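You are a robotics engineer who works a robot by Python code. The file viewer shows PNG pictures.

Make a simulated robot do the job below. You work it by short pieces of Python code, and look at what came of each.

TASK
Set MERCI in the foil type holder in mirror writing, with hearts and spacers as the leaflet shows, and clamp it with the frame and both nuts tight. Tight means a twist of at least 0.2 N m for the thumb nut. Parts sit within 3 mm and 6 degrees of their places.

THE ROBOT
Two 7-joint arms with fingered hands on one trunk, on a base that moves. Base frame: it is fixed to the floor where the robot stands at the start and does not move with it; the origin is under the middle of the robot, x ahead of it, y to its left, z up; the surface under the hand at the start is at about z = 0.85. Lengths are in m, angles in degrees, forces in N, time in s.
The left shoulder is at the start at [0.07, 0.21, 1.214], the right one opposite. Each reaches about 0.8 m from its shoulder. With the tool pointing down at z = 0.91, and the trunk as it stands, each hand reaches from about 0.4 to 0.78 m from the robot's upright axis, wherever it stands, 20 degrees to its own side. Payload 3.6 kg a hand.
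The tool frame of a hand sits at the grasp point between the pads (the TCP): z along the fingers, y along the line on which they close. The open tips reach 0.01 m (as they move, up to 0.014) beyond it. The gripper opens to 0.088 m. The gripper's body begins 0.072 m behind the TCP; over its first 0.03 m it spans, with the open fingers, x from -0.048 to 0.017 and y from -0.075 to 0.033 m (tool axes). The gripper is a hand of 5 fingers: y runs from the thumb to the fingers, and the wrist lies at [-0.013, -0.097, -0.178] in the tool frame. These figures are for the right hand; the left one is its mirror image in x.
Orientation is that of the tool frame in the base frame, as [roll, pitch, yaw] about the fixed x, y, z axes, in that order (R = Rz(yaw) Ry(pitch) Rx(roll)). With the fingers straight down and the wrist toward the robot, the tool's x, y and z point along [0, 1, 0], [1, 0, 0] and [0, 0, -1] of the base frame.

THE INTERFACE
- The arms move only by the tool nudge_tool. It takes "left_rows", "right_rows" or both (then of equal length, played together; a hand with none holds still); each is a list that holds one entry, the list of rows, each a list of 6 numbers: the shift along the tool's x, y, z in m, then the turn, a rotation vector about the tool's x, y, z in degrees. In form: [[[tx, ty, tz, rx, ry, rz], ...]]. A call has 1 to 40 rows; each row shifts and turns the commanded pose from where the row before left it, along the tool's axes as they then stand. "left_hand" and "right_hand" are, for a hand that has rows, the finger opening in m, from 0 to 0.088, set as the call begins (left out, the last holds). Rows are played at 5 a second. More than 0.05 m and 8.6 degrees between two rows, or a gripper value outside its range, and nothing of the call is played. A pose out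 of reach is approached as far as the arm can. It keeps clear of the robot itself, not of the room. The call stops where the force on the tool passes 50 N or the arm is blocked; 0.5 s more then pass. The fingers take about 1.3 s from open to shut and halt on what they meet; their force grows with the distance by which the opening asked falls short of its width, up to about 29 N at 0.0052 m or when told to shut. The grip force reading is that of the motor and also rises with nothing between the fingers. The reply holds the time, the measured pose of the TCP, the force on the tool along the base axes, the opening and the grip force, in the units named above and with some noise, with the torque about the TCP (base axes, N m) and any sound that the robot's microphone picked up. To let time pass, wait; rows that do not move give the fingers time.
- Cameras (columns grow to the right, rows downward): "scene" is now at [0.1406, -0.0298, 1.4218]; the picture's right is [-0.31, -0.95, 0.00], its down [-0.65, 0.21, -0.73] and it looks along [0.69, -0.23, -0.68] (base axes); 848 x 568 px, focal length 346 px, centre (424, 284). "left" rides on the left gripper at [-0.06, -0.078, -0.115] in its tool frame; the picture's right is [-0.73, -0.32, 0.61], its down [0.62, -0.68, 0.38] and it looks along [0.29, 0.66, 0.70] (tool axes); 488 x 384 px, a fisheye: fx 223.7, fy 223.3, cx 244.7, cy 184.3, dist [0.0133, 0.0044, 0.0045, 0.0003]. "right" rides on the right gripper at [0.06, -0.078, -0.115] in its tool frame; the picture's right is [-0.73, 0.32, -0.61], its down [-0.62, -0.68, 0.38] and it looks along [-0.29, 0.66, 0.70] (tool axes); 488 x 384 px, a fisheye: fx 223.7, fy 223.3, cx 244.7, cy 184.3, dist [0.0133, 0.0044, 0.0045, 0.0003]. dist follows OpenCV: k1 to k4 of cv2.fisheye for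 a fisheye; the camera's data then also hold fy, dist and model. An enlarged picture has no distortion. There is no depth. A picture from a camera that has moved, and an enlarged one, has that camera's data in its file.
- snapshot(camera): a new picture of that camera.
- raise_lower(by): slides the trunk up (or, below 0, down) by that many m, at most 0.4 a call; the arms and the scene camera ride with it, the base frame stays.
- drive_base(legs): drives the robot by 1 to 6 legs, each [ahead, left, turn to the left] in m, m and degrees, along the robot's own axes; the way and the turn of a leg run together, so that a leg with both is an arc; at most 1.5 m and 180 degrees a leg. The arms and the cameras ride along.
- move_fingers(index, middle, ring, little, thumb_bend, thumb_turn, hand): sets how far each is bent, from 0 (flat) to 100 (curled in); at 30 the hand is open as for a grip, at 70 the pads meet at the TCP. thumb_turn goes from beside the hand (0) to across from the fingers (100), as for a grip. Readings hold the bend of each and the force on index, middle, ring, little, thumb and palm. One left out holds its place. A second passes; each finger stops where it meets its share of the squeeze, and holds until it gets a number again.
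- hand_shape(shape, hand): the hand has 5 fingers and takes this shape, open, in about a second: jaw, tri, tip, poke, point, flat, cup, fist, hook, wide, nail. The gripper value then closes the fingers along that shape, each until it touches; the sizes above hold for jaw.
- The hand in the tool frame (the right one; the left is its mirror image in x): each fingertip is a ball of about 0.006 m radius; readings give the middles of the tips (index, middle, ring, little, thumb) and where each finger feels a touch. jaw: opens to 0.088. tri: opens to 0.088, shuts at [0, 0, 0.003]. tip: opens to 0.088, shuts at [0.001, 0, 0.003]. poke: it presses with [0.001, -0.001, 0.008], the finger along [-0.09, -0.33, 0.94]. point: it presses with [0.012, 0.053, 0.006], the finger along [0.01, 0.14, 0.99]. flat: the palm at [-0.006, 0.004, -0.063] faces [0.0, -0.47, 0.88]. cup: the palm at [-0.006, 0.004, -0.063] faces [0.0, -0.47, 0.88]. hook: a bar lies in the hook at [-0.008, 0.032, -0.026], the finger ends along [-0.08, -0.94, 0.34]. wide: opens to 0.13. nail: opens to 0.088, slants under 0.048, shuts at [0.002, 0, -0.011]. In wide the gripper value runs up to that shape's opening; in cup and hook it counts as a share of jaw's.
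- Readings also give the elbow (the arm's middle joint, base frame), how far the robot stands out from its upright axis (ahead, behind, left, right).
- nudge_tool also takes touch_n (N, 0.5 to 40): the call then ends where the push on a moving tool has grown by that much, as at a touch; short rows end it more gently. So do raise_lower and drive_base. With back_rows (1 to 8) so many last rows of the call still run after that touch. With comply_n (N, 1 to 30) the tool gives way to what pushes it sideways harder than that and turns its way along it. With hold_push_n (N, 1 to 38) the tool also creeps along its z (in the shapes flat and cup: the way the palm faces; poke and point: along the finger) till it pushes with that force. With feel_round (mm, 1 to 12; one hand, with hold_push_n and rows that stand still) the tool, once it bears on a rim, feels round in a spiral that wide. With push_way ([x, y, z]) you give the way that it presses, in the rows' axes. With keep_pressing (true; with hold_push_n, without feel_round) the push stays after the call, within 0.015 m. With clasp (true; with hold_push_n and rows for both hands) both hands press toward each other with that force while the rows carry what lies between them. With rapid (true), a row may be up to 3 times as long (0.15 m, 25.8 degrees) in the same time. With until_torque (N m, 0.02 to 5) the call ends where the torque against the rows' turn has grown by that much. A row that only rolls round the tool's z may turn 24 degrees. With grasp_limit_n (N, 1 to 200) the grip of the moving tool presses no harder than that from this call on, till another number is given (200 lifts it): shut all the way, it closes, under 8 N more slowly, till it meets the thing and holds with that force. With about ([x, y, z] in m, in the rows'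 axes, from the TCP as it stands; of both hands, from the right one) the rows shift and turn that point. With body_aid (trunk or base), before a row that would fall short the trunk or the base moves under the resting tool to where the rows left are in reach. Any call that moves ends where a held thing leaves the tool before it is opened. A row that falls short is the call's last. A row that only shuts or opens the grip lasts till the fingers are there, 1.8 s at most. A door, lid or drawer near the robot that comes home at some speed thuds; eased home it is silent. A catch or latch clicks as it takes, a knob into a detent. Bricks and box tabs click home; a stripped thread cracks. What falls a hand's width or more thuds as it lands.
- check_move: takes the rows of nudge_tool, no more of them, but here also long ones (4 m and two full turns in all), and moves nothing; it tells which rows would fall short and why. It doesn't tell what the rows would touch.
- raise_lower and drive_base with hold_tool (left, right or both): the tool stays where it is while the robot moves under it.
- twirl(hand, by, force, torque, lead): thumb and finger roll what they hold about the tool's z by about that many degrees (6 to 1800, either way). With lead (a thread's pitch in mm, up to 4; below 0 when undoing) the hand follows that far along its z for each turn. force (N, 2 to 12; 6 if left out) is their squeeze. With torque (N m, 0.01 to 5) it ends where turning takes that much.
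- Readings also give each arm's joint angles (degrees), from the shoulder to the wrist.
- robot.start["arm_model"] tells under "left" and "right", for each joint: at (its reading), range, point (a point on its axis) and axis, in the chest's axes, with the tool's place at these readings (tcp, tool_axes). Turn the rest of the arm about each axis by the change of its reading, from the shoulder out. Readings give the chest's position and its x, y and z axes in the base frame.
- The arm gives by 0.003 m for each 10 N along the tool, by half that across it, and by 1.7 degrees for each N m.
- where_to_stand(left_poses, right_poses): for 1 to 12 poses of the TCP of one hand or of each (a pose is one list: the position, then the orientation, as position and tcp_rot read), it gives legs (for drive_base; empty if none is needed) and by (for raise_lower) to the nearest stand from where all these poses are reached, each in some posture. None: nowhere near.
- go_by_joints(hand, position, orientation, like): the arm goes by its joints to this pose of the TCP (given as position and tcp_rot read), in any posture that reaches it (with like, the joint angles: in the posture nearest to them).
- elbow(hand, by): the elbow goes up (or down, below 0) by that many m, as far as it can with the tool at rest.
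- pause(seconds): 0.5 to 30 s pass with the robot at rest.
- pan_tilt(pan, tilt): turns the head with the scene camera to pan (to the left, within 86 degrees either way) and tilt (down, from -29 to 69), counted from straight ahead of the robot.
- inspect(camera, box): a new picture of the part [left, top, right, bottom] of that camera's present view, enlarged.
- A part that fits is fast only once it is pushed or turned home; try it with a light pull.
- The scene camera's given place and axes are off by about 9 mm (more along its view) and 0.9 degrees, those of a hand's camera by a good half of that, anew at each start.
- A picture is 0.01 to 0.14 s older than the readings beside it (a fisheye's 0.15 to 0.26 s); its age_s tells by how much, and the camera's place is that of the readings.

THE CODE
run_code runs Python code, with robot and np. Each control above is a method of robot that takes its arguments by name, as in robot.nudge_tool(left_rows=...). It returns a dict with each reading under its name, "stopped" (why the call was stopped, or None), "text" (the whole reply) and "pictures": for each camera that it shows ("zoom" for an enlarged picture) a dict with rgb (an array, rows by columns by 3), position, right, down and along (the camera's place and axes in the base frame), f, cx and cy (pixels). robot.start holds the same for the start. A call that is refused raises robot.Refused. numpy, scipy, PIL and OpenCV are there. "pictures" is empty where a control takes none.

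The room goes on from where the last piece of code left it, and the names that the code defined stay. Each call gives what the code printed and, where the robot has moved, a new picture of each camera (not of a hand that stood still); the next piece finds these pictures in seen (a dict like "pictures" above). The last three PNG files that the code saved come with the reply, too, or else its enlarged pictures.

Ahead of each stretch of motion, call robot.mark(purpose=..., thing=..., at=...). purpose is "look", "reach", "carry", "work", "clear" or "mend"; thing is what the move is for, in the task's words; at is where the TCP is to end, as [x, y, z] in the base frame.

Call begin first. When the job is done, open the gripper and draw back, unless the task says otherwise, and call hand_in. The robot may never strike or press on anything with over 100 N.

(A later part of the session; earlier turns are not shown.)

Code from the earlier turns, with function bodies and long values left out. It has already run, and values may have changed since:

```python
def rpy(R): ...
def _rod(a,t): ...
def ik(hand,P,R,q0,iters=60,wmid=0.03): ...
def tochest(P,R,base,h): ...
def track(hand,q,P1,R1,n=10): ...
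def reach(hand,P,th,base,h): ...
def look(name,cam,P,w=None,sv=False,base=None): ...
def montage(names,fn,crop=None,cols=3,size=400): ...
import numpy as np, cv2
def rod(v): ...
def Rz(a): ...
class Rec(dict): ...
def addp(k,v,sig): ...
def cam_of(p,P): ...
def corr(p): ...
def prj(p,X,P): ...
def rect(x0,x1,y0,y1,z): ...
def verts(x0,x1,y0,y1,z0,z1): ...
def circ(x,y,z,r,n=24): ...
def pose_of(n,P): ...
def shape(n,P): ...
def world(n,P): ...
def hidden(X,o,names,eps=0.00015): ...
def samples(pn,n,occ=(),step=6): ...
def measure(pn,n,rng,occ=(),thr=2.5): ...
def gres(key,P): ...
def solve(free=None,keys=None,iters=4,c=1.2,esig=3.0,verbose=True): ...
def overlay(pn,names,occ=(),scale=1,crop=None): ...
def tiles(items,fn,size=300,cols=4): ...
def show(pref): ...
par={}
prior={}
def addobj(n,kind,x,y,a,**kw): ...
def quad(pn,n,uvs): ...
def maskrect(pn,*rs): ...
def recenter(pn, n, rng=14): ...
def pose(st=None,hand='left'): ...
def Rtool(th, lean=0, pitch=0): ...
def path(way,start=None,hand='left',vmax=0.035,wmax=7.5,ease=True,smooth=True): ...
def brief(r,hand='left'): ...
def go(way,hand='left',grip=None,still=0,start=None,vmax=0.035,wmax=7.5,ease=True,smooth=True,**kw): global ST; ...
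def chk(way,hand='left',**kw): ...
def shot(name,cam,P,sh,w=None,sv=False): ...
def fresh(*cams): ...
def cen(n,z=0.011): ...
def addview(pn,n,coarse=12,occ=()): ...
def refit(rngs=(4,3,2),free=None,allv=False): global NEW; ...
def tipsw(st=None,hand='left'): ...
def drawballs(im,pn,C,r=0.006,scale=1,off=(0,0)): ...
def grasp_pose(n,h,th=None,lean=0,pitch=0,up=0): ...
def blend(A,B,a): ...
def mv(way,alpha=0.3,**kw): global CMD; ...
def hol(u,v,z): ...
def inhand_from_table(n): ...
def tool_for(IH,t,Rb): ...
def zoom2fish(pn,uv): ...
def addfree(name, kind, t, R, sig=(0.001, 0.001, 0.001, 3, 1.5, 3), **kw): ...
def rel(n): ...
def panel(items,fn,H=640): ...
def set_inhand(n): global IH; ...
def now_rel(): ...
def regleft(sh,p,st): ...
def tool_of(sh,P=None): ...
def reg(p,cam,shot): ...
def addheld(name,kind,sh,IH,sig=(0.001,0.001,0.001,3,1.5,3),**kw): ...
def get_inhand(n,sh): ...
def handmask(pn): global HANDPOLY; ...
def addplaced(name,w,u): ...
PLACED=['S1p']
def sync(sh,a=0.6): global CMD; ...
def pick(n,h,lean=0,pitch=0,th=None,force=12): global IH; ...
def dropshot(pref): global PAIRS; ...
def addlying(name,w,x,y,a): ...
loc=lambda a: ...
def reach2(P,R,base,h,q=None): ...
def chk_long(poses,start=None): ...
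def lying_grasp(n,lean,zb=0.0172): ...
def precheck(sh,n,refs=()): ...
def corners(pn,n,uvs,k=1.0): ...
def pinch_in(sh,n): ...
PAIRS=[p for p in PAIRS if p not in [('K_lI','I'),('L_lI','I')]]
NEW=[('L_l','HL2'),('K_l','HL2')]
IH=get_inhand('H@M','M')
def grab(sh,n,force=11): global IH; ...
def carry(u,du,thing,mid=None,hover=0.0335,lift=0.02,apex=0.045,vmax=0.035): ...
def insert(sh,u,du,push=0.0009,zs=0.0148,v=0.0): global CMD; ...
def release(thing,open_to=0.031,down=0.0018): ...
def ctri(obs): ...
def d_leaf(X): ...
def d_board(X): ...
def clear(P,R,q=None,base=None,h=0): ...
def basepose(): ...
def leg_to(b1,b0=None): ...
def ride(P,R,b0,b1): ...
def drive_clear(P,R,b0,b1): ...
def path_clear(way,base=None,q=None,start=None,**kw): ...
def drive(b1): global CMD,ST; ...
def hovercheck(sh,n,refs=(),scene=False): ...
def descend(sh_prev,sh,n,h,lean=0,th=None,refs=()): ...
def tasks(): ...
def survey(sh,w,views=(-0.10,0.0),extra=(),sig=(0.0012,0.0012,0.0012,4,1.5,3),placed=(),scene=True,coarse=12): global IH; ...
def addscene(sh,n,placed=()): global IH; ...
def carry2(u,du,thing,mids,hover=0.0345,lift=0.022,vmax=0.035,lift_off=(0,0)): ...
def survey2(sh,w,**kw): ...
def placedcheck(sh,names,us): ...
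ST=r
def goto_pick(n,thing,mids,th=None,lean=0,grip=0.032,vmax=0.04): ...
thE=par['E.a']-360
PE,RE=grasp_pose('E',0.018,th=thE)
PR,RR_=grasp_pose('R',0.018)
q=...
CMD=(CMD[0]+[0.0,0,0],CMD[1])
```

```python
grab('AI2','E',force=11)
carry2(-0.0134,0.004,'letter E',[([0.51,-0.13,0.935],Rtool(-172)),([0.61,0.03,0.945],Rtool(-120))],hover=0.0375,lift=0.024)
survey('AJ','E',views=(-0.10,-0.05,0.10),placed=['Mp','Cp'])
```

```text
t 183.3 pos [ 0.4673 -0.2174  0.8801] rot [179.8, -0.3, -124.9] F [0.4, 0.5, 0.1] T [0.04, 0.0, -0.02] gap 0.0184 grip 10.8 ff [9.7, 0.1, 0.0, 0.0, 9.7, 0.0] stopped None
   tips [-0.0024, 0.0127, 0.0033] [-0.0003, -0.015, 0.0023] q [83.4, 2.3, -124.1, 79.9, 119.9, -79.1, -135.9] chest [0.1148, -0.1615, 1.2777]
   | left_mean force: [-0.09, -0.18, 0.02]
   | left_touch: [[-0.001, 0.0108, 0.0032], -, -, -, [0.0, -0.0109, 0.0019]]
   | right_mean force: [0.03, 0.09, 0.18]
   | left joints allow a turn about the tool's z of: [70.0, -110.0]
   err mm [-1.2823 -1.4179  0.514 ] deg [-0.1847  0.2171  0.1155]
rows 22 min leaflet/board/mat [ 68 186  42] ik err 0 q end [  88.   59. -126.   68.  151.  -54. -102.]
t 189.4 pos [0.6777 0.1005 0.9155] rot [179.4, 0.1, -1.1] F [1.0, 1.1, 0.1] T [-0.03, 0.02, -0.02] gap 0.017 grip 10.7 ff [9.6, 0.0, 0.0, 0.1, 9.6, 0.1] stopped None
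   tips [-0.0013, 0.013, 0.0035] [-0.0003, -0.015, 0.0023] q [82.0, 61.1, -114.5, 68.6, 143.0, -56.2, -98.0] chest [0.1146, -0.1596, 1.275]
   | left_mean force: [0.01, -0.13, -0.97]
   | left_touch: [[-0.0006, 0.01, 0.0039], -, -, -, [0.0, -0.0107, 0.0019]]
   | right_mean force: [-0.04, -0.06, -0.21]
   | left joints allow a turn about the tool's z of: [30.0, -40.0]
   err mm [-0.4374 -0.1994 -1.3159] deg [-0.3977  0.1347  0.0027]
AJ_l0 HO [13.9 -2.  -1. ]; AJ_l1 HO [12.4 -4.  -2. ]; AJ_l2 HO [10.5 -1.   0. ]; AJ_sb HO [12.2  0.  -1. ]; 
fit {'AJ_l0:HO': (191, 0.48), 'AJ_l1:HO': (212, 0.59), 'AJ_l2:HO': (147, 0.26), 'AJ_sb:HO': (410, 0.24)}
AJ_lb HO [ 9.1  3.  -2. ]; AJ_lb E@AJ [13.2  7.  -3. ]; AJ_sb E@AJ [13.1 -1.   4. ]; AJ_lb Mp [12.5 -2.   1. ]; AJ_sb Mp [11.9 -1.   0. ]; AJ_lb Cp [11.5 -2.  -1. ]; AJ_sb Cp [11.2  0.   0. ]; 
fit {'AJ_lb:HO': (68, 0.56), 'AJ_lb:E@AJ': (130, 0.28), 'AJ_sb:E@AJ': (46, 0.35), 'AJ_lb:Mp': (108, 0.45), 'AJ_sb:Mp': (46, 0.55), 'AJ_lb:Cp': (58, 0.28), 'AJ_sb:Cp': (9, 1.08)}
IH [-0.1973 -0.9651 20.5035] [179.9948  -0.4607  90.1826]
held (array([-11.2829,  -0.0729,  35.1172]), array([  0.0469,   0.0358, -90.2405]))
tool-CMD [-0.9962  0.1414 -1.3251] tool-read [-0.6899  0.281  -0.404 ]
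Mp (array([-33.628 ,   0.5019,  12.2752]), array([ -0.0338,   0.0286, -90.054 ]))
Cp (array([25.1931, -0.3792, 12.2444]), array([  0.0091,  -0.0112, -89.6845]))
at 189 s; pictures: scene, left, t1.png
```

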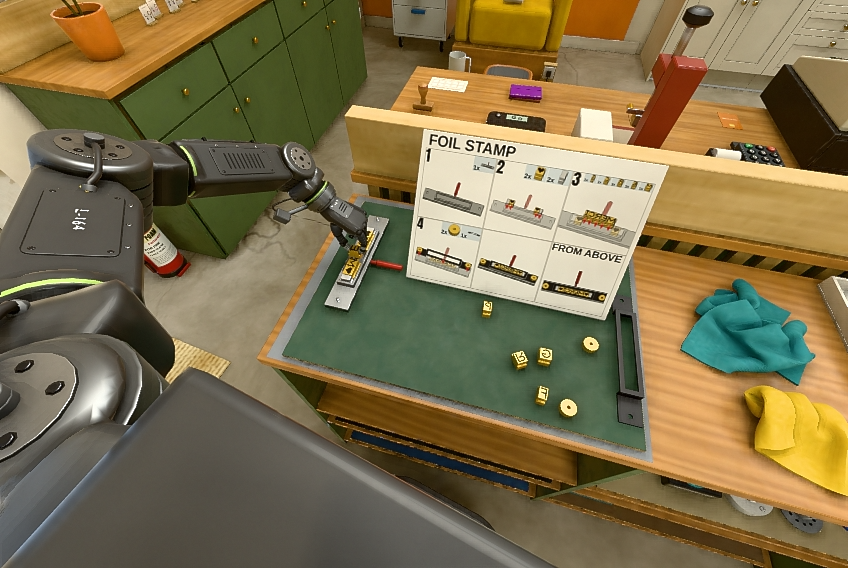

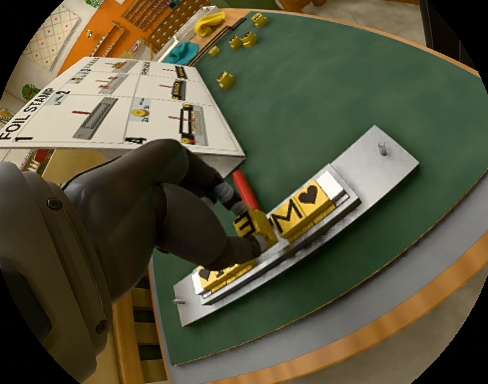

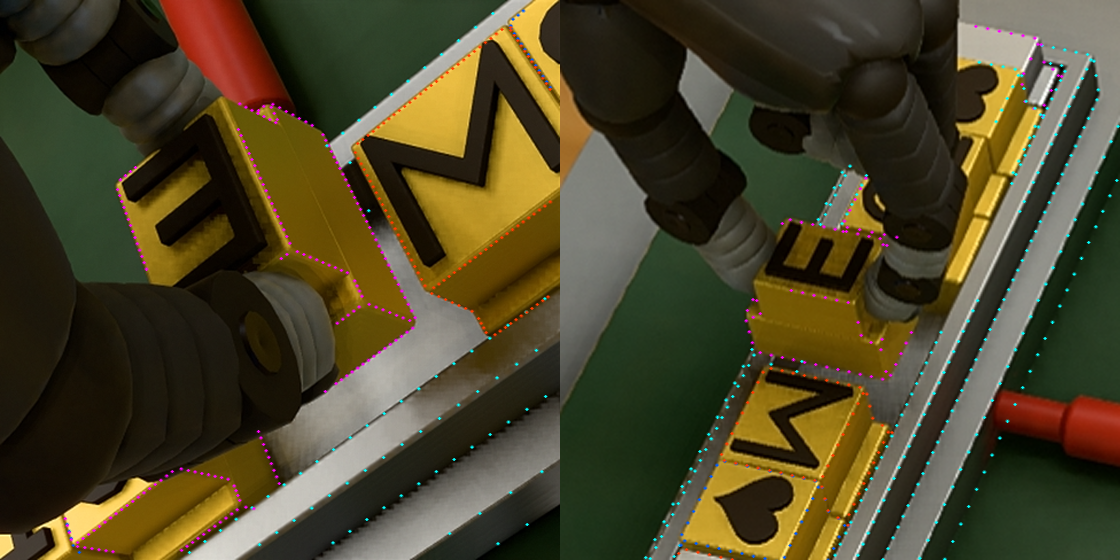

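```python
r=insert('AJ',-0.01315,0.0026,push=0.0015,zs=0.0153,v=0.00015)
survey2('AK','E',views=(-0.10,-0.05,0.10))
```

```text
t 191.2 pos [0.6777 0.1001 0.9028] rot [179.4, 0.0, -1.2] F [-0.7, 0.3, -0.3] T [0.01, -0.01, 0.01] gap 0.0169 grip 11.1 ff [9.6, 0.0, 0.0, 0.0, 10.0, 0.0] stopped stopped in row 6 (left hand): the force on the tool changed by as much as was asked; the commanded pose now lies on the row's line, as far along as the tool got
   tips [-0.0013, 0.013, 0.0035] [-0.0003, -0.015, 0.0023] q [79.5, 59.9, -113.2, 66.3, 143.6, -56.0, -99.5] chest [0.1146, -0.1595, 1.275]
   | left_touch: [[-0.0013, 0.0102, 0.0032], -, -, -, [-0.0001, -0.0113, 0.0022]]
   | left joints allow a turn about the tool's z of: [30.0, -50.0]
   | stopped in row 6 (left hand): the force on the tool changed by as much as was asked; the commanded pose now lies on the row's line, as far along as the tool got
   err mm [ 4.0659 -0.9553  7.5216] deg [-0.1392  0.0063 -0.3072]
   block in holder [-10.5641  -0.7777  22.8197] tilt [0.004  0.1393] yaw -90.31
AK_l0 HO [14.  3. -6.]; AK_l1 HO [11.9  3.  -8. ]; AK_l2 HO [10.8 -1.  -1. ]; AK_sb HO [12.4  0.   0. ]; 
fit {'AK_l0:HO': (167, 0.35), 'AK_l1:HO': (165, 0.41), 'AK_l2:HO': (149, 0.2), 'AK_sb:HO': (389, 0.24)}
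AK_lb HO [ 9.9  3.  -3. ]; AK_lb E@AK [10.8  0.   1. ]; AK_sb E@AK [12.2 -3.  -1. ]; 
fit {'AK_lb:HO': (85, 0.47), 'AK_lb:E@AK': (111, 0.27), 'AK_sb:E@AK': (31, 0.55)}
IH [-0.3437 -1.4612 20.5905] [179.4192  -0.6147  90.0516]
held (array([-9.5502,  0.036 , 22.0926]), array([  0.5347,  -0.0964, -90.0972]))
tool-CMD [ 1.1496  0.268  -0.6363] tool-read [ 1.1496  0.268  -0.6363]
at 191 s; pictures: scene, left, t1.png
```

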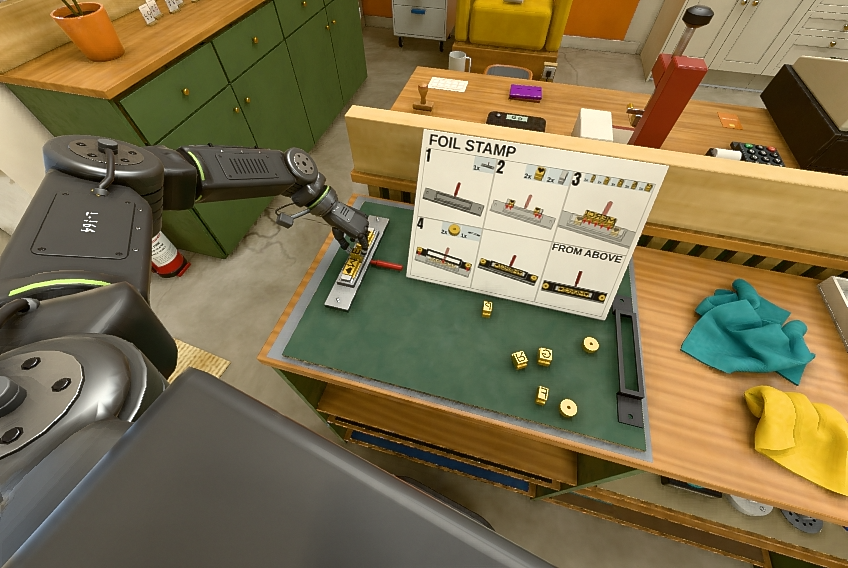

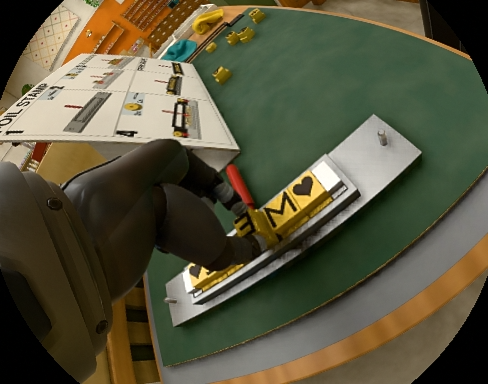

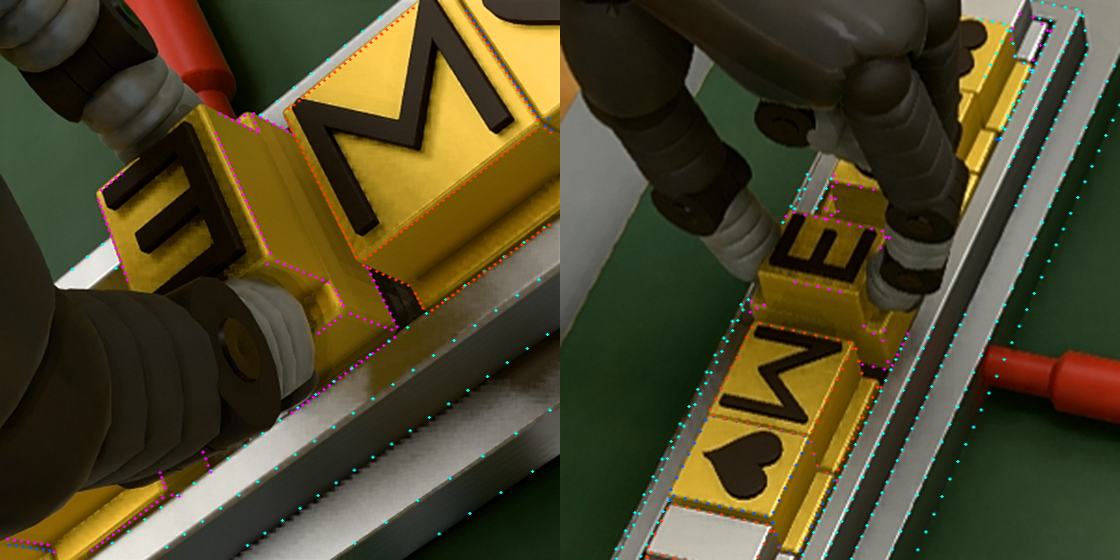

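```python
CMD=tool_of('AK');Rb=Rz(par['HO.a']-90)
B=tool_for(IH,hol(-0.0108,0.0003,0.0168),Rb);C=tool_for(IH,hol(-0.0146,0.0003,0.0154),Rb)
r=mv([(B[0],B[1],0.003),(C[0],C[1],0.0012)],still=2,touch_n=3,alpha=0,smooth=False);now_rel()
survey2('AL','E',views=(-0.10,-0.05,0.10))
```

```text
t 193.2 pos [0.6738 0.1003 0.8976] rot [179.6, -0.5, -1.0] F [1.7, -0.1, -0.7] T [-0.02, -0.04, 0.03] gap 0.0168 grip 11.2 ff [9.7, 0.0, 0.0, 0.0, 9.5, 0.0] stopped None
   tips [0.0001, 0.0141, 0.0026] [-0.0003, -0.015, 0.0023] q [78.7, 60.6, -113.0, 67.7, 143.2, -54.6, -99.8] chest [0.1151, -0.1597, 1.275]
   | left_mean force: [1.47, -0.19, -0.68]
   | left_touch: [[0.0002, 0.0102, 0.003], -, -, -, [0.0006, -0.011, 0.0028]]
   | right_mean force: [0.04, 0.02, 0.24]
   | left joints allow a turn about the tool's z of: [40.0, -50.0]
   err mm [ 0.1839 -0.4652  2.1247] deg [0.2166 0.0764 0.0257]
   block in holder [-14.4369  -0.0844  17.5297] tilt [ 0.0805 -0.2151] yaw -89.97
AL_l0 HO [14.2 -5.  -1. ]; AL_l1 HO [12.2 -6.  -1. ]; AL_l2 HO [12.1 -3.   1. ]; AL_sb HO [12.8  0.   0. ]; 
fit {'AL_l0:HO': (173, 0.38), 'AL_l1:HO': (179, 0.3), 'AL_l2:HO': (155, 0.24), 'AL_sb:HO': (386, 0.21)}
AL_lb HO [10.7 -1.   0. ]; AL_lb E@AL [ 8.3  0.  11. ]; AL_sb E@AL [10.5  3.   0. ]; 
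fit {'AL_lb:HO': (87, 0.4), 'AL_lb:E@AL': (61, 0.25), 'AL_sb:E@AL': (23, 0.47)}
IH [-0.2649 -1.3391 20.3872] [177.3329  -0.5298  90.2279]
held (array([-14.0255,   0.2118,  17.1534]), array([  2.1742,  -0.198 , -90.2362]))
tool-CMD [ 0.5275 -0.0755  1.5423] tool-read [ 0.3436  0.3897 -0.5824]
at 193 s; pictures: scene, left, t1.png
```

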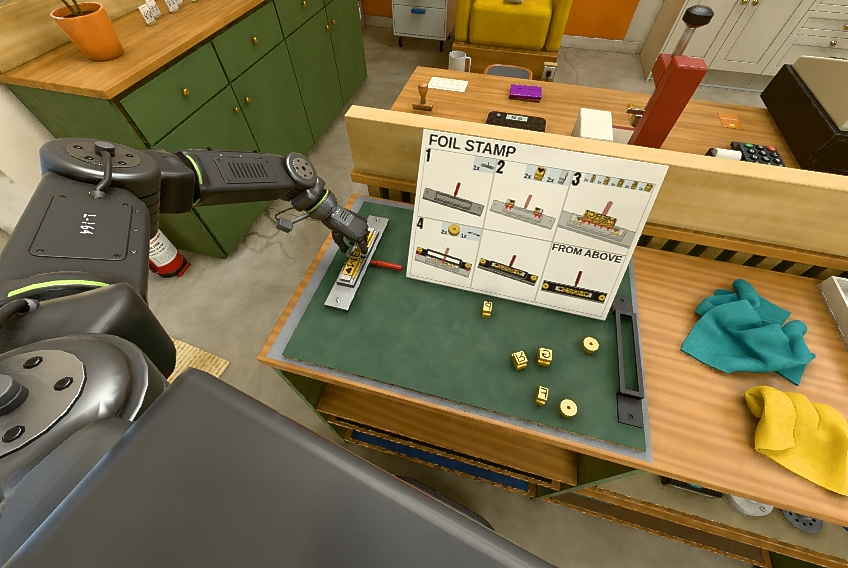

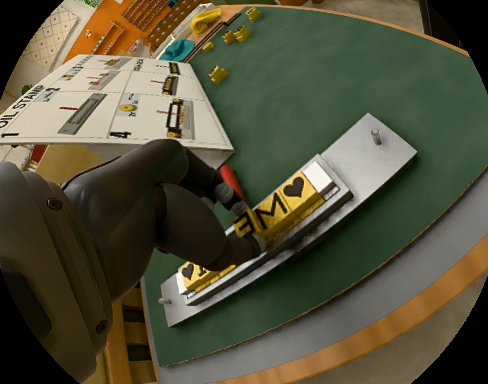

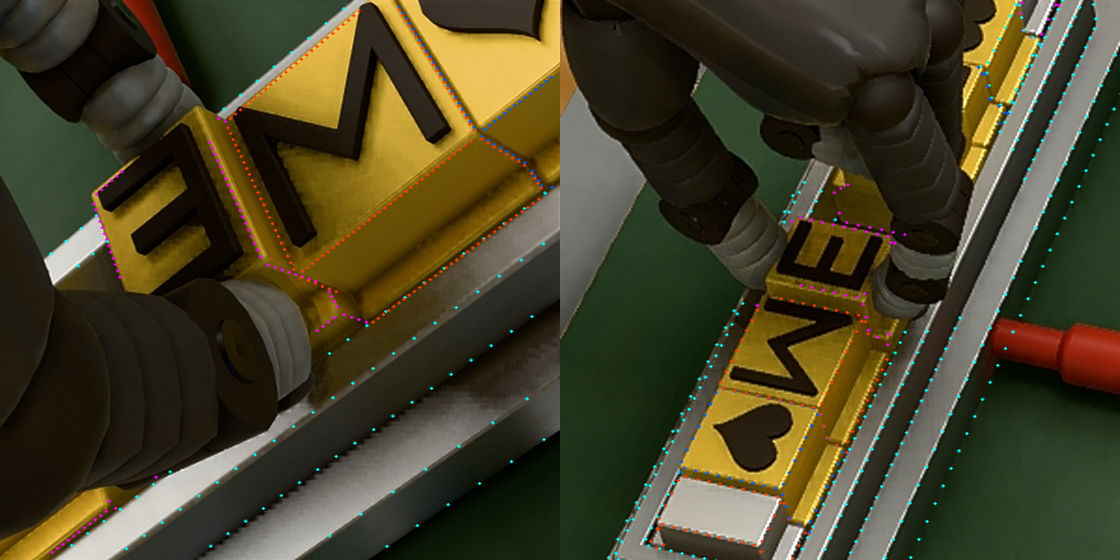

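```python
release('letter E',open_to=0.032,down=0.0022)
sync('AL',0.3);addplaced('Ep','E',-0.0133);PLACED.append('Ep')
goto_pick('R','letter R',[([0.625,0.02,0.945],Rtool(-108)),([0.555,-0.17,0.94],Rtool(-135))])
hovercheck('AM1','R')
c=descend('AM1','AM2','R',0.0178)
```

```text
t 194.4 pos [0.6739 0.0997 0.8948] rot [179.6, -0.5, -1.0] F [3.0, 0.8, 0.5] T [-0.02, 0.02, -0.02] gap 0.0167 grip 11.3 ff [9.4, 0.0, 0.1, 0.1, 10.2, 0.0] stopped None
   tips [-0.0003, 0.0133, 0.0033] [-0.0003, -0.015, 0.0023] q [78.3, 60.4, -112.8, 67.3, 143.3, -54.5, -100.0] chest [0.115, -0.1595, 1.275]
   | left_touch: [[-0.0004, 0.0097, 0.0028], -, -, -, [-0.0005, -0.011, 0.0027]]
   | left joints allow a turn about the tool's z of: [40.0, -50.0]
   err mm [ 0.2839 -1.0652  1.5247] deg [0.2166 0.0764 0.0257]
t 196.2 pos [0.6748 0.1006 0.8944] rot [179.7, -0.4, -0.9] F [-0.6, -0.1, 0.5] T [-0.03, -0.01, -0.02] gap 0.032 grip 0.1 ff [0.0, 0.0, 0.1, 0.0, 0.1, 0.0] stopped None
   tips [0.0004, 0.0227, 0.0047] [0.0002, -0.0232, 0.0016] q [78.3, 60.4, -112.9, 67.4, 143.3, -54.5, -100.0] chest [0.1145, -0.1597, 1.275]
   | left_mean force: [0.61, 0.22, -0.01]
   | right_mean force: [0.03, -0.13, 0.04]
   | left joints allow a turn about the tool's z of: [40.0, -50.0]
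   err mm [ 1.1839 -0.1652  1.1247] deg [0.3182 0.1749 0.1263]
rows 15 min leaflet/board/mat [ 61 190  56] ik err 0 q end [  80.   13. -113.   74.  129.  -60.  -95.]
t 200.6 pos [ 0.5295 -0.2713  0.9048] rot [179.9, 0.1, -60.3] F [0.3, -0.8, 0.3] T [0.02, -0.03, 0.01] gap 0.032 grip 0.1 ff [0.1, 0.1, 0.0, 0.0, 0.0, 0.1] stopped None
   tips [0.0004, 0.0227, 0.0047] [0.0002, -0.0232, 0.0016] q [79.4, 12.9, -111.3, 73.5, 127.9, -61.0, -95.0] chest [0.1149, -0.1619, 1.2766]
   | left_mean force: [-0.08, 0.1, -0.05]
   | right_mean force: [0.11, -0.04, -0.13]
   | left joints allow a turn about the tool's z of: [60.0, -60.0]
   err mm [ 1.8775 -0.2099  1.4321] deg [0.0377 0.1363 0.2976]
AM1_l R [14.3  6.   7. ]; 
fit {'AM1_l:R': (181, 0.29)}
R.x=527.99(0.07)  R.y=-270.88(0.07)  R.a=-150.57(0.30)
pinch centre in block (up,width,height) mm [-0.4175  1.9812 42.1412] pinch line [1.     0.0041 0.0024] tool-CMD [ 0.8055 -1.4472  0.7126] tool-read [-0.5088 -1.3002 -0.2899]
t 202.5 pos [ 0.5279 -0.2685  0.8808] rot [-179.8, 0.0, -60.8] F [0.2, 0.6, -0.4] T [0.0, -0.04, 0.0] gap 0.032 grip 0.0 ff [0.0, 0.0, 0.0, 0.1, 0.1, 0.0] stopped None
   tips [0.0004, 0.0227, 0.0047] [0.0002, -0.0232, 0.0016] q [77.8, 11.8, -113.4, 71.4, 128.3, -59.5, -97.5] chest [0.1148, -0.1614, 1.2742]
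   | left_mean force: [0.33, 0.24, -0.09]
   | right_mean force: [0.15, -0.16, 0.07]
   | left joints allow a turn about the tool's z of: [60.0, -50.0]
   err mm [0.255  2.5781 0.6321] deg [ 0.0979 -0.1744 -0.2278]
AM2_l R [14. -7. -4.]; 
fit {'AM2_l:R': (166, 0.37)}
R.x=527.99(0.05)  R.y=-270.89(0.05)  R.a=-150.55(0.25)
pinch centre in block (up,width,height) mm [-1.2826 -1.2528 17.2506] pinch line [ 1.     -0.0048 -0.0064] tool-CMD [ 0.4545  1.4486 -0.6152] tool-read [ 0.225  -0.8717 -1.1842]
at 203 s; pictures: scene, left, t1.png
```

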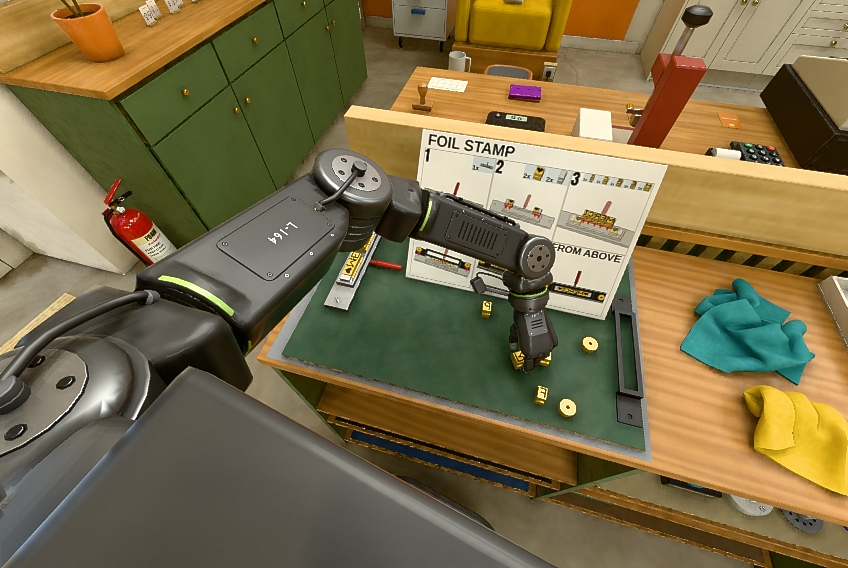

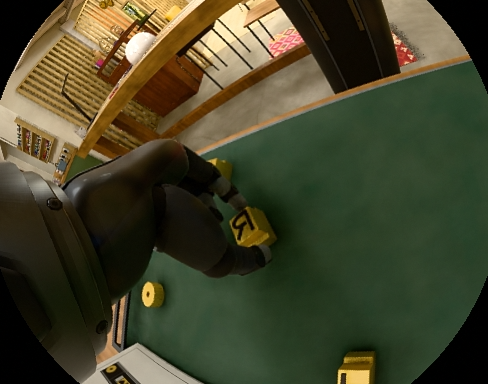

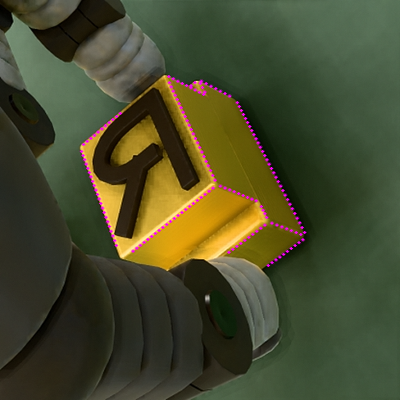

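```python
shot('AM2_p0','scene',hol(-0.01,0,0.025),'AM2')
panel([('AM2_p0',PLACED,[274,134,574,434])],'t2.png',H=500)
grab('AM2','R',force=11)
carry2(0.0057,0.0,'letter R',[([0.555,-0.17,0.94],Rtool(-135)),([0.635,0.03,0.95],Rtool(-107))],hover=0.0405,lift=0.026)
survey('AN','R',views=(-0.10,-0.04,0.10),placed=['Ep','Cp'])
```

```text
t 204.2 pos [ 0.5284 -0.2705  0.8799] rot [-179.9, 0.0, -60.8] F [0.8, -1.4, 2.4] T [-0.02, 0.07, 0.0] gap 0.0161 grip 11.3 ff [13.3, 0.1, 0.0, 0.1, 9.1, 0.0] stopped None
   tips [-0.0003, 0.013, 0.0029] [0.0015, -0.0165, 0.0017] q [77.7, 11.7, -113.3, 71.1, 128.4, -59.6, -97.6] chest [0.1145, -0.1617, 1.2743]
   | left_mean force: [-0.49, -0.47, 0.72]
   | left_touch: [[-0.0016, 0.0096, 0.0051], -, -, -, [-0.0013, -0.0119, 0.002]]
   | right_mean force: [-0.11, -0.13, -0.08]
   | left joints allow a turn about the tool's z of: [60.0, -50.0]
   err mm [ 0.4568 -0.5489  0.0381] deg [-0.0632  0.1115 -0.0651]
rows 17 min leaflet/board/mat [ 58 172  41] ik err 0 q end [  81.   58. -113.   63.  143.  -59.  -98.]
t 209.1 pos [0.6922 0.1029 0.9188] rot [-179.5, 0.0, -1.3] F [-0.1, 0.3, -0.8] T [-0.01, 0.01, 0.01] gap 0.0157 grip 11.5 ff [9.5, 0.0, 0.0, 0.0, 9.6, 0.1] stopped None
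   tips [-0.0017, 0.0127, 0.0037] [-0.0023, -0.0159, 0.0018] q [79.6, 58.8, -110.2, 63.7, 140.8, -59.2, -97.5] chest [0.1134, -0.1592, 1.2752]
   | left_mean force: [0.05, -0.28, -0.69]
   | left_touch: [[-0.0008, 0.0094, 0.0043], -, -, -, [-0.0025, -0.0121, 0.0016]]
   | right_mean force: [0.07, 0.1, -0.12]
   | left joints allow a turn about the tool's z of: [30.0, -50.0]
   err mm [-0.3559  0.686  -1.3158] deg [ 0.133  -0.0046  0.0485]
AN_l0 HO [12.8  0.  -5. ]; AN_l1 HO [ 9.7  1.  -6. ]; AN_l2 HO [11.6 -3.  -1. ]; AN_sb HO [12.4  0.  -1. ]; 
fit {'AN_l0:HO': (156, 0.48), 'AN_l1:HO': (127, 0.49), 'AN_l2:HO': (137, 0.16), 'AN_sb:HO': (410, 0.25)}
AN_lb HO [ 9.1 -2.   0. ]; AN_lb R@AN [ 8.7 14.  14. ]; AN_sb R@AN [13.8 -5.   3. ]; AN_lb Ep [12.1 -2.   0. ]; AN_sb Ep [11.7  0.   0. ]; AN_lb Cp [9.3 1.  1. ]; AN_sb Cp [ 9.2  0.  -1. ]; 
fit {'AN_lb:HO': (71, 0.36), 'AN_lb:R@AN': (140, 0.42), 'AN_sb:R@AN': (49, 0.42), 'AN_lb:Ep': (115, 0.76), 'AN_sb:Ep': (45, 0.49), 'AN_lb:Cp': (37, 0.52), 'AN_sb:Cp': (13, 0.25)}
IH [-0.0666 -1.1031 21.581 ] [177.7678   0.4746  90.0668]
held (array([ 3.57  ,  3.5993, 36.9883]), array([  2.2622,  -0.0651, -90.2856]))
tool-CMD [-0.6683  1.242  -1.695 ] tool-read [-0.4192  0.7618 -0.7739]
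Ep (array([-13.0223,   0.0885,  12.24  ]), array([  0.0042,  -0.0461, -89.6897]))
Cp (array([25.1943, -0.4845, 12.2459]), array([  0.0137,   0.0096, -89.478 ]))
at 209 s; pictures: scene, left, t2.png, t1.png
```

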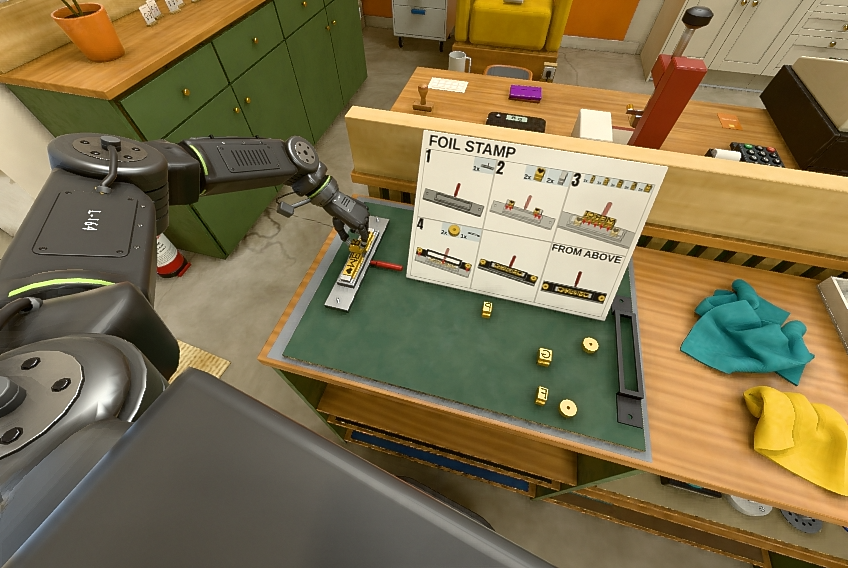

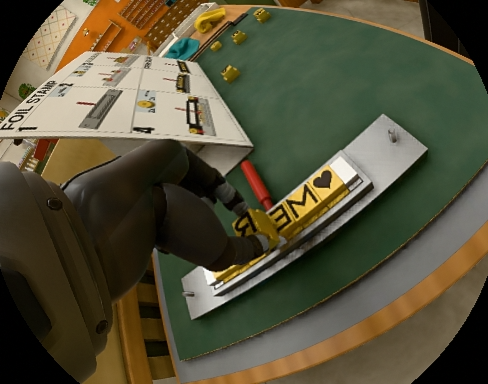

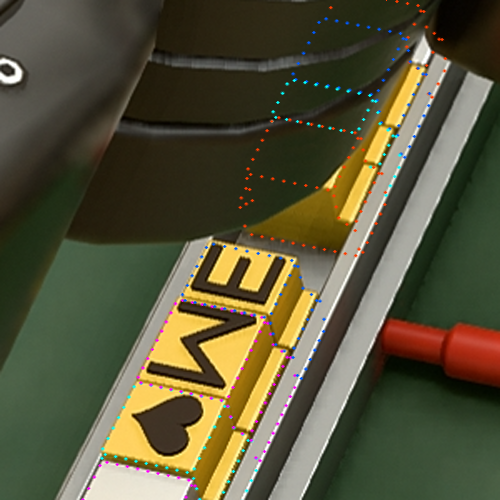

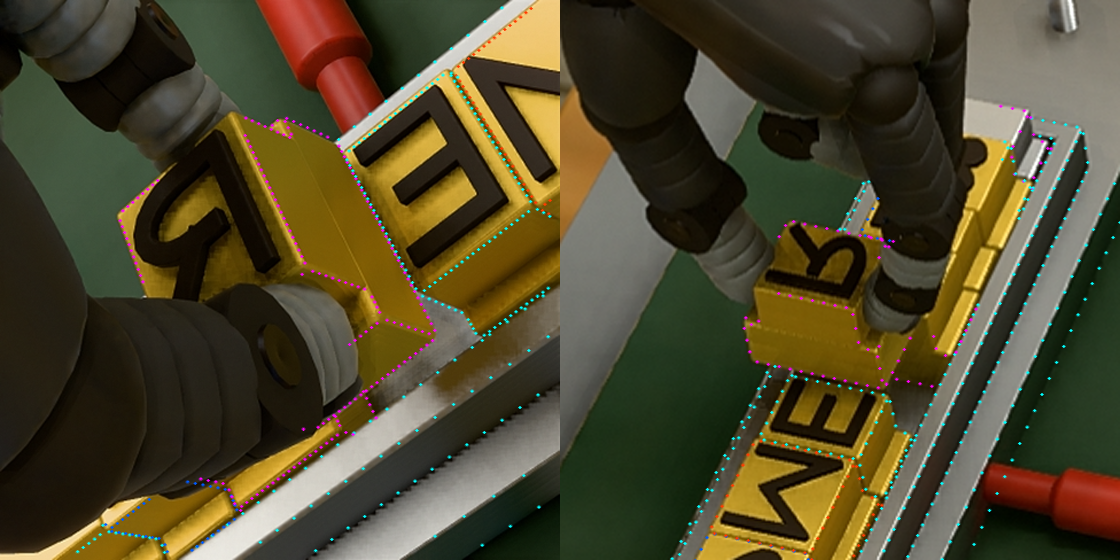

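```python
def refine(sh,n,placed=()):
    global IH
    for a,s in zip(['x','y','z','rx','ry','a'],(0.002,0.002,0.002,5,2,3)): prior[n+'.'+a]=(par[n+'.'+a],s)
    s=sh+'_';loc=lambda k:k.startswith(sh+'_') or k.startswith(n) or any(k.startswith(p+'.') for p in placed)
    NEW.extend([k for k in PAIRS if k[0] in (s+'lb',s+'sb')]);refit(rngs=(5,4,3,2,2),free=loc)
    IH=get_inhand(n,sh);print('IH',IH[0]*1000,rpy(IH[1]));print('held',rel(n))
    for p in placed: print(p,rel(p))
refine('AN','R@AN',['Ep','Cp'])
CMD=tool_of('AN');Rb=Rz(par['HO.a']-90)
A=tool_for(IH,hol(0.00585,0.0003,0.0372),Rb)
r=mv([(A[0],A[1],0.002)],still=3,touch_n=3,alpha=0);now_rel()
survey2('AO','R',views=(-0.10,-0.04,0.10),placed=['Ep','Cp']);refine('AO','R@AO',['Ep','Cp'])
panel([('AO_lb',['R@AO','HO']+PLACED,None),('AO_sb',['R@AO','HO']+PLACED,[324,184,524,384])],'t1.png',H=700)
```

```text
fit {'AN_sb:HO': (410, 0.24), 'AN_lb:HO': (71, 0.36), 'AN_lb:R@AN': (138, 0.41), 'AN_sb:R@AN': (49, 0.41), 'AN_lb:Ep': (115, 0.62), 'AN_sb:Ep': (45, 0.44), 'AN_lb:Cp': (37, 0.5), 'AN_sb:Cp': (13, 0.23)}
IH [-0.1217 -1.1732 21.5938] [177.6036   0.2755  89.9483]
held (array([ 3.5226,  3.6697, 36.9792]), array([  2.4271,  -0.2606, -90.1677]))
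Ep (array([-13.0056,   0.1309,  12.2374]), array([  0.0038,  -0.0455, -89.75  ]))
Cp (array([25.1935, -0.4886, 12.2461]), array([  0.0141,   0.0095, -89.4725]))
t 210.3 pos [0.6937 0.0992 0.9192] rot [179.8, -2.3, -1.3] F [0.4, -0.3, -0.7] T [-0.01, 0.0, -0.03] gap 0.0157 grip 11.1 ff [9.7, 0.0, 0.0, 0.1, 9.5, 0.1] stopped None
   tips [-0.0017, 0.0127, 0.0037] [-0.0023, -0.0159, 0.0018] q [80.9, 59.8, -112.1, 66.3, 142.0, -55.9, -98.9] chest [0.1135, -0.1592, 1.2755]
   | left_mean force: [0.13, 0.7, -1.08]
   | left_touch: [[-0.001, 0.009, 0.0045], -, -, -, [-0.0022, -0.0121, 0.002]]
   | right_mean force: [0.15, 0.1, -0.15]
   | left joints allow a turn about the tool's z of: [40.0, -40.0]
   err mm [ 0.5559 -1.1616  0.958 ] deg [-0.4751  0.1063 -0.193 ]
   block in holder [ 6.395  -1.0332 38.1469] tilt [0.0981 0.4768] yaw -90.19
AO_l0 HO [13. -5.  2.]; AO_l1 HO [ 9.9  2.  -3. ]; AO_l2 HO [10.8 -6.   5. ]; AO_sb HO [12.2  0.  -1. ]; 
fit {'AO_l0:HO': (151, 0.21), 'AO_l1:HO': (133, 0.55), 'AO_l2:HO': (143, 0.2), 'AO_sb:HO': (400, 0.24)}
AO_lb HO [ 9.5  2.  -3. ]; AO_lb R@AO [13.1 -1.   0. ]; AO_sb R@AO [13.7 -3.   0. ]; AO_lb Ep [11.9 -2.  -1. ]; AO_sb Ep [11.5  1.  -1. ]; AO_lb Cp [9.8 1.  2. ]; AO_sb Cp [10. -1.  2.]; 
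fit {'AO_lb:HO': (71, 0.53), 'AO_lb:R@AO': (135, 0.29), 'AO_sb:R@AO': (49, 0.62), 'AO_lb:Ep': (113, 0.85), 'AO_sb:Ep': (46, 0.58), 'AO_lb:Cp': (73, 0.43), 'AO_sb:Cp': (9, 0.13)}
IH [-0.2972 -1.4868 21.0442] [177.8556   0.2496  89.9376]
held (array([ 4.8261, -1.0411, 38.2025]), array([ -0.0956,   0.3543, -90.2175]))
tool-CMD [-0.8035 -1.4959  0.4707] tool-read [-1.3595 -0.3343 -0.4873]
Ep (array([-12.9479,   0.1639,  12.2401]), array([  0.0086,  -0.1004, -89.5089]))
Cp (array([25.2548, -0.5064, 12.2452]), array([  0.0221,   0.0269, -89.343 ]))

fit {'AO_sb:HO': (399, 0.23), 'AO_lb:HO': (71, 0.53), 'AO_lb:R@AO': (138, 0.27), 'AO_sb:R@AO': (49, 0.4), 'AO_lb:Ep': (113, 0.84), 'AO_sb:Ep': (46, 0.61), 'AO_lb:Cp': (73, 0.43), 'AO_sb:Cp': (10, 0.25)}
IH [-0.3989 -1.636  20.8147] [177.8119   0.079   89.8976]
held (array([ 4.7219, -0.8952, 38.4243]), array([ -0.0498,   0.1832, -90.1719]))
Ep (array([-12.9491,   0.1686,  12.2395]), array([  0.0095,  -0.0993, -89.4992]))
Cp (array([25.2524, -0.5062, 12.2451]), array([  0.0223,   0.0263, -89.3542]))
at 210 s; pictures: scene, left, t1.png
```

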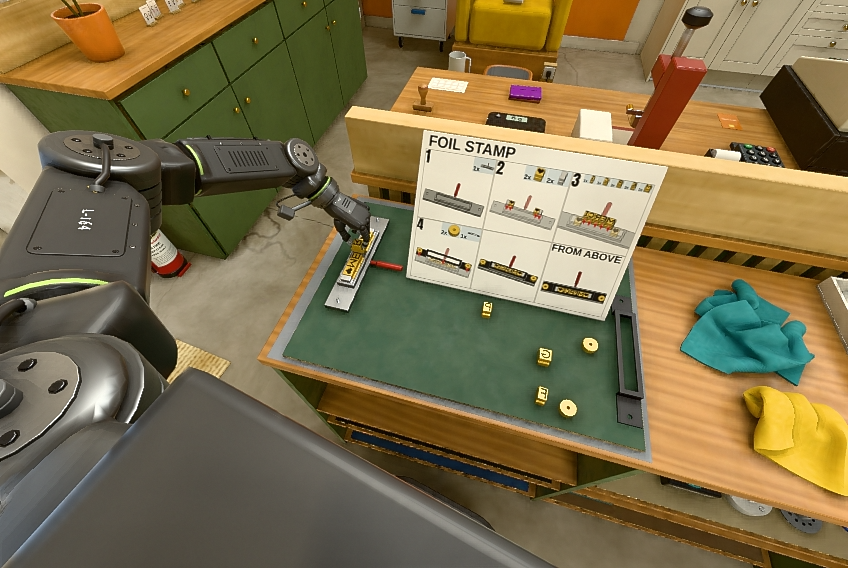

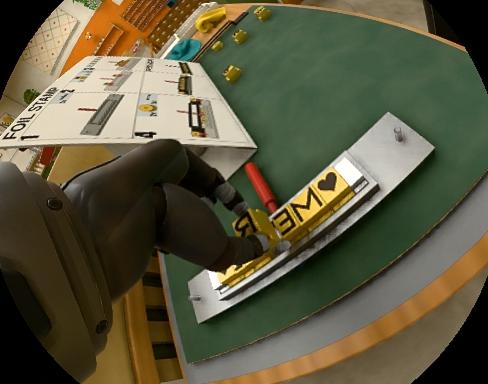

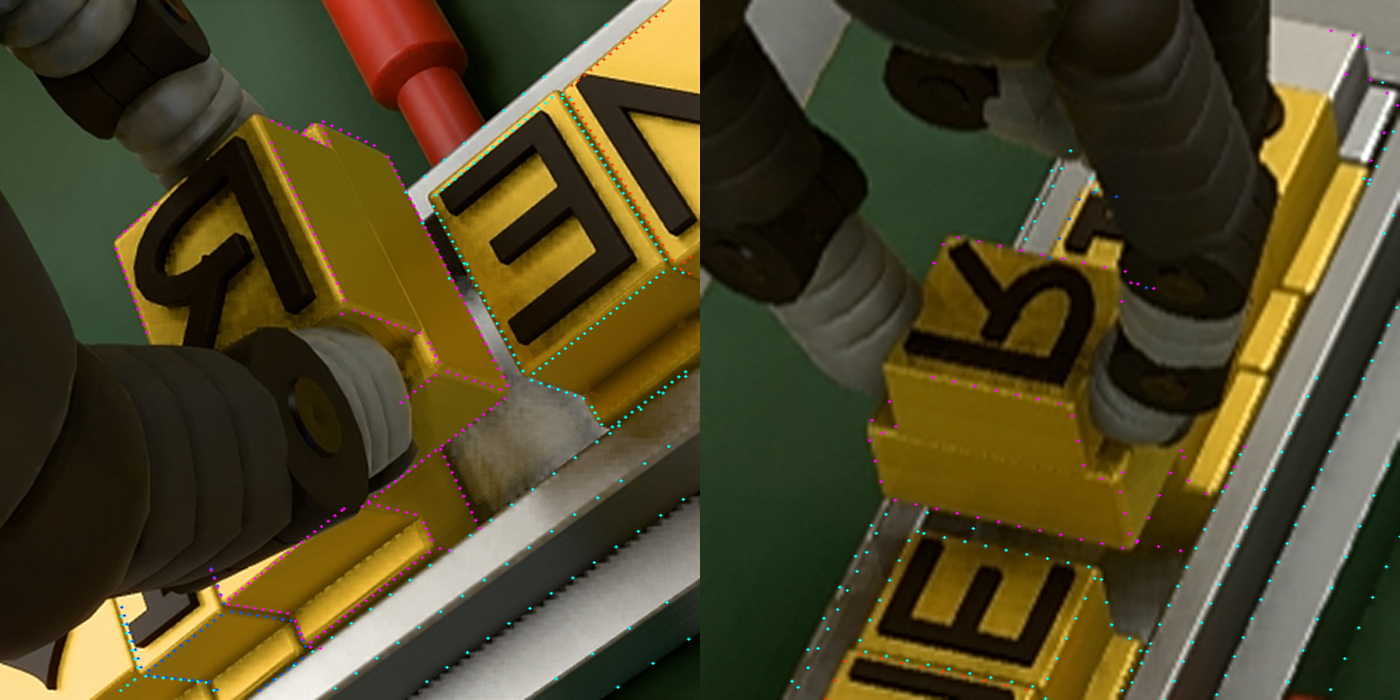

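```python
CMD=tool_of('AO')
A=tool_for(IH,hol(0.0058,0.0002,0.0368),Rb);B=tool_for(IH,hol(0.0058,0.0002,0.0275),Rb)
r=mv([(A[0],A[1],0.001),(B[0],B[1],0.002)],still=3,touch_n=2.5,alpha=0,smooth=False);now_rel()
survey2('AP','R',views=(-0.10,-0.04,0.10));refine('AP','R@AP')
```

```text
t 212.3 pos [0.6947 0.0997 0.9122] rot [-179.9, -2.2, -0.7] F [-0.1, -0.6, -0.7] T [-0.01, -0.02, -0.03] gap 0.0157 grip 11.0 ff [9.7, 0.1, 0.0, 0.0, 9.6, 0.0] stopped stopped in row 7 (left hand): the force on the tool changed by as much as was asked; the commanded pose now lies on the row's line, as far along as the tool got
   tips [-0.0017, 0.0127, 0.0037] [-0.0023, -0.0159, 0.0018] q [79.6, 59.3, -111.4, 65.0, 142.3, -55.7, -99.3] chest [0.1132, -0.1591, 1.2755]
   | left_touch: [[-0.0005, 0.0088, 0.0043], -, -, -, [-0.002, -0.0122, 0.0023]]
   | left joints allow a turn about the tool's z of: [30.0, -40.0]
   | stopped in row 7 (left hand): the force on the tool changed by as much as was asked; the commanded pose now lies on the row's line, as far along as the tool got
   err mm [ 1.2326 -0.1673  4.4198] deg [ 0.0169 -0.0123  0.478 ]
   block in holder [ 7.0259  0.0654 31.9204] tilt [-0.0119 -0.0171] yaw -89.52
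AP_l0 HO [12.9  0.  -3. ]; AP_l1 HO [ 10.  12. -12.]; AP_l2 HO [11.5 -1.   2. ]; AP_sb HO [12.5  0.   0. ]; 
fit {'AP_l0:HO': (148, 0.44), 'AP_l1:HO': (114, 0.46), 'AP_l2:HO': (139, 0.44), 'AP_sb:HO': (393, 0.22)}
AP_lb HO [ 9.1  3.  -3. ]; AP_lb R@AP [11.7  1.   0. ]; AP_sb R@AP [13.2 -2.   1. ]; 
fit {'AP_lb:HO': (74, 0.42), 'AP_lb:R@AP': (139, 0.22), 'AP_sb:R@AP': (41, 0.58)}
IH [-0.9613 -1.8103 20.7783] [176.6251   0.1453  89.5837]
held (array([ 6.2599,  0.1843, 32.1355]), array([  1.1064,   0.132 , -89.303 ]))
tool-CMD [-0.2294 -0.027   0.202 ] tool-read [-0.2294 -0.027   0.202 ]

fit {'AP_sb:HO': (393, 0.22), 'AP_lb:HO': (74, 0.41), 'AP_lb:R@AP': (138, 0.21), 'AP_sb:R@AP': (47, 0.69)}
IH [-1.1057 -1.9711 20.5072] [176.5505   0.1942  89.5799]
held (array([ 6.1028,  0.3468, 32.3988]), array([  1.1802,   0.1817, -89.2998]))
at 212 s; pictures: scene, left, t1.png
```

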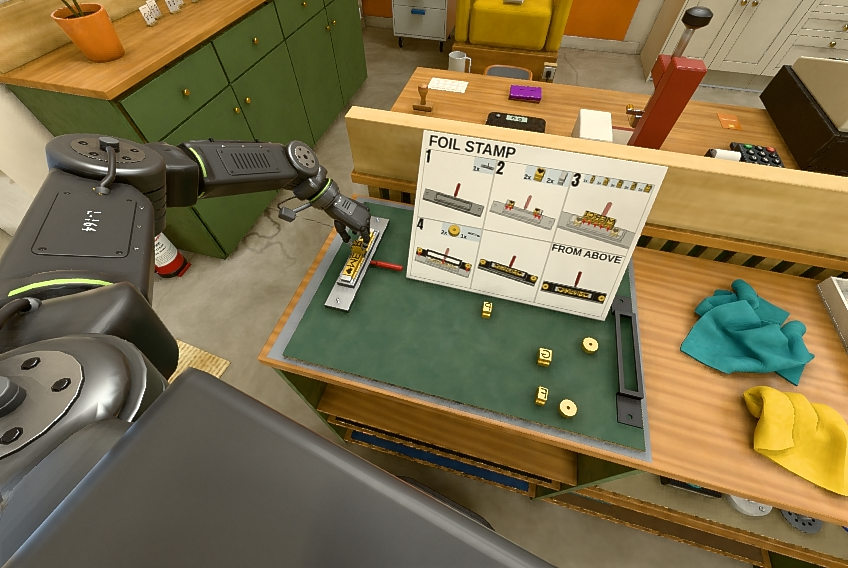

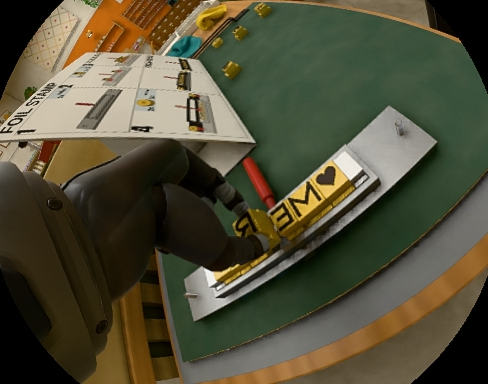

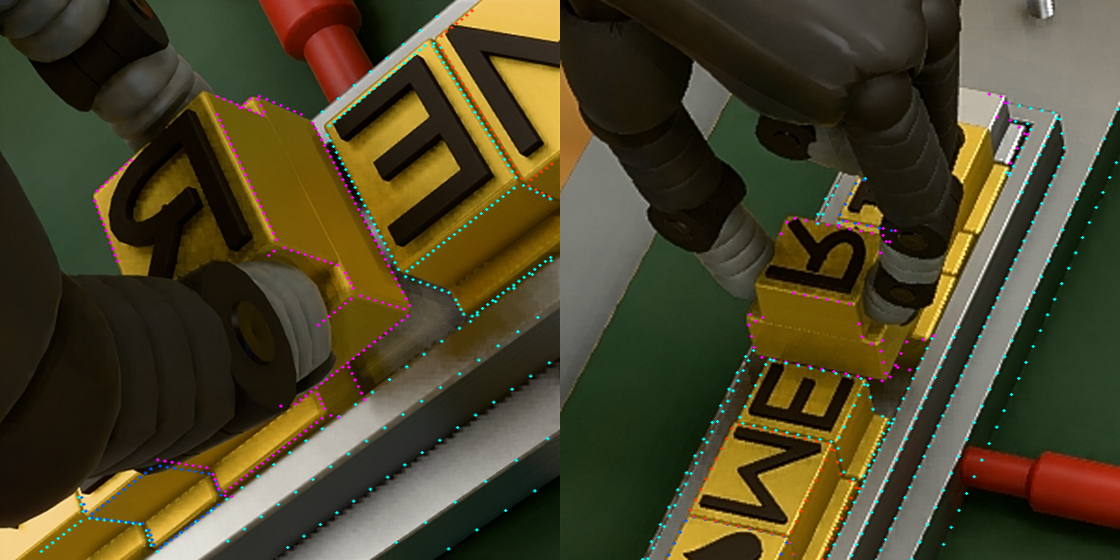

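```python
CMD=tool_of('AP')
A=tool_for(IH,hol(0.0059,0.00025,0.029),Rb);B=tool_for(IH,hol(0.0058,0.00025,0.0152),Rb)
r=mv([(A[0],A[1],0.0012),(B[0],B[1],0.0025)],still=3,touch_n=4,alpha=0,smooth=False);now_rel()
survey2('AQ','R',views=(-0.10,-0.04,0.10))
```

```text
t 215.0 pos [0.6928 0.1001 0.8965] rot [-179.7, -3.3, -1.8] F [0.0, 0.5, -0.6] T [0.0, 0.02, 0.0] gap 0.0155 grip 11.3 ff [9.8, 0.0, 0.0, 0.0, 9.7, 0.1] stopped None
   tips [-0.0017, 0.0127, 0.0037] [-0.0015, -0.0158, 0.0018] q [76.8, 58.4, -110.2, 63.8, 142.5, -54.4, -102.0] chest [0.1134, -0.1592, 1.2755]
   | left_mean force: [0.24, -0.12, -0.67]
   | left_touch: [[-0.0013, 0.0098, 0.0037], -, -, -, [-0.0012, -0.011, 0.0015]]
   | right_mean force: [0.09, 0.19, -0.18]
   | left joints allow a turn about the tool's z of: [40.0, -50.0]
   err mm [-0.9157  0.5706  1.3033] deg [ 0.0845  0.1456 -0.2996]
   block in holder [ 4.8318  0.832  16.5059] tilt [ 0.147  -0.0822] yaw -90.3
AQ_l0 HO [12.7  3.   0. ]; AQ_l1 HO [9.8 3.  0. ]; AQ_l2 HO [11.6  1.   1. ]; AQ_sb HO [12.7  0.  -1. ]; 
fit {'AQ_l0:HO': (136, 0.47), 'AQ_l1:HO': (87, 0.53), 'AQ_l2:HO': (143, 0.22), 'AQ_sb:HO': (380, 0.25)}
AQ_lb HO [10.9 -1.   0. ]; AQ_lb R@AQ [8.4 0.  7. ]; AQ_sb R@AQ [10.8  1.  -4. ]; 
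fit {'AQ_lb:HO': (87, 0.44), 'AQ_lb:R@AQ': (64, 0.36), 'AQ_sb:R@AQ': (21, 0.87)}
IH [-0.7485 -2.2561 20.3614] [176.9622   0.2115  90.1943]
held (array([ 5.1856,  0.7624, 16.7537]), array([ -0.3117,  -0.1078, -90.8414]))
tool-CMD [-0.9346  0.2166  1.3827] tool-read [-0.0189 -0.354   0.0794]
at 215 s; pictures: scene, left, t1.png
```

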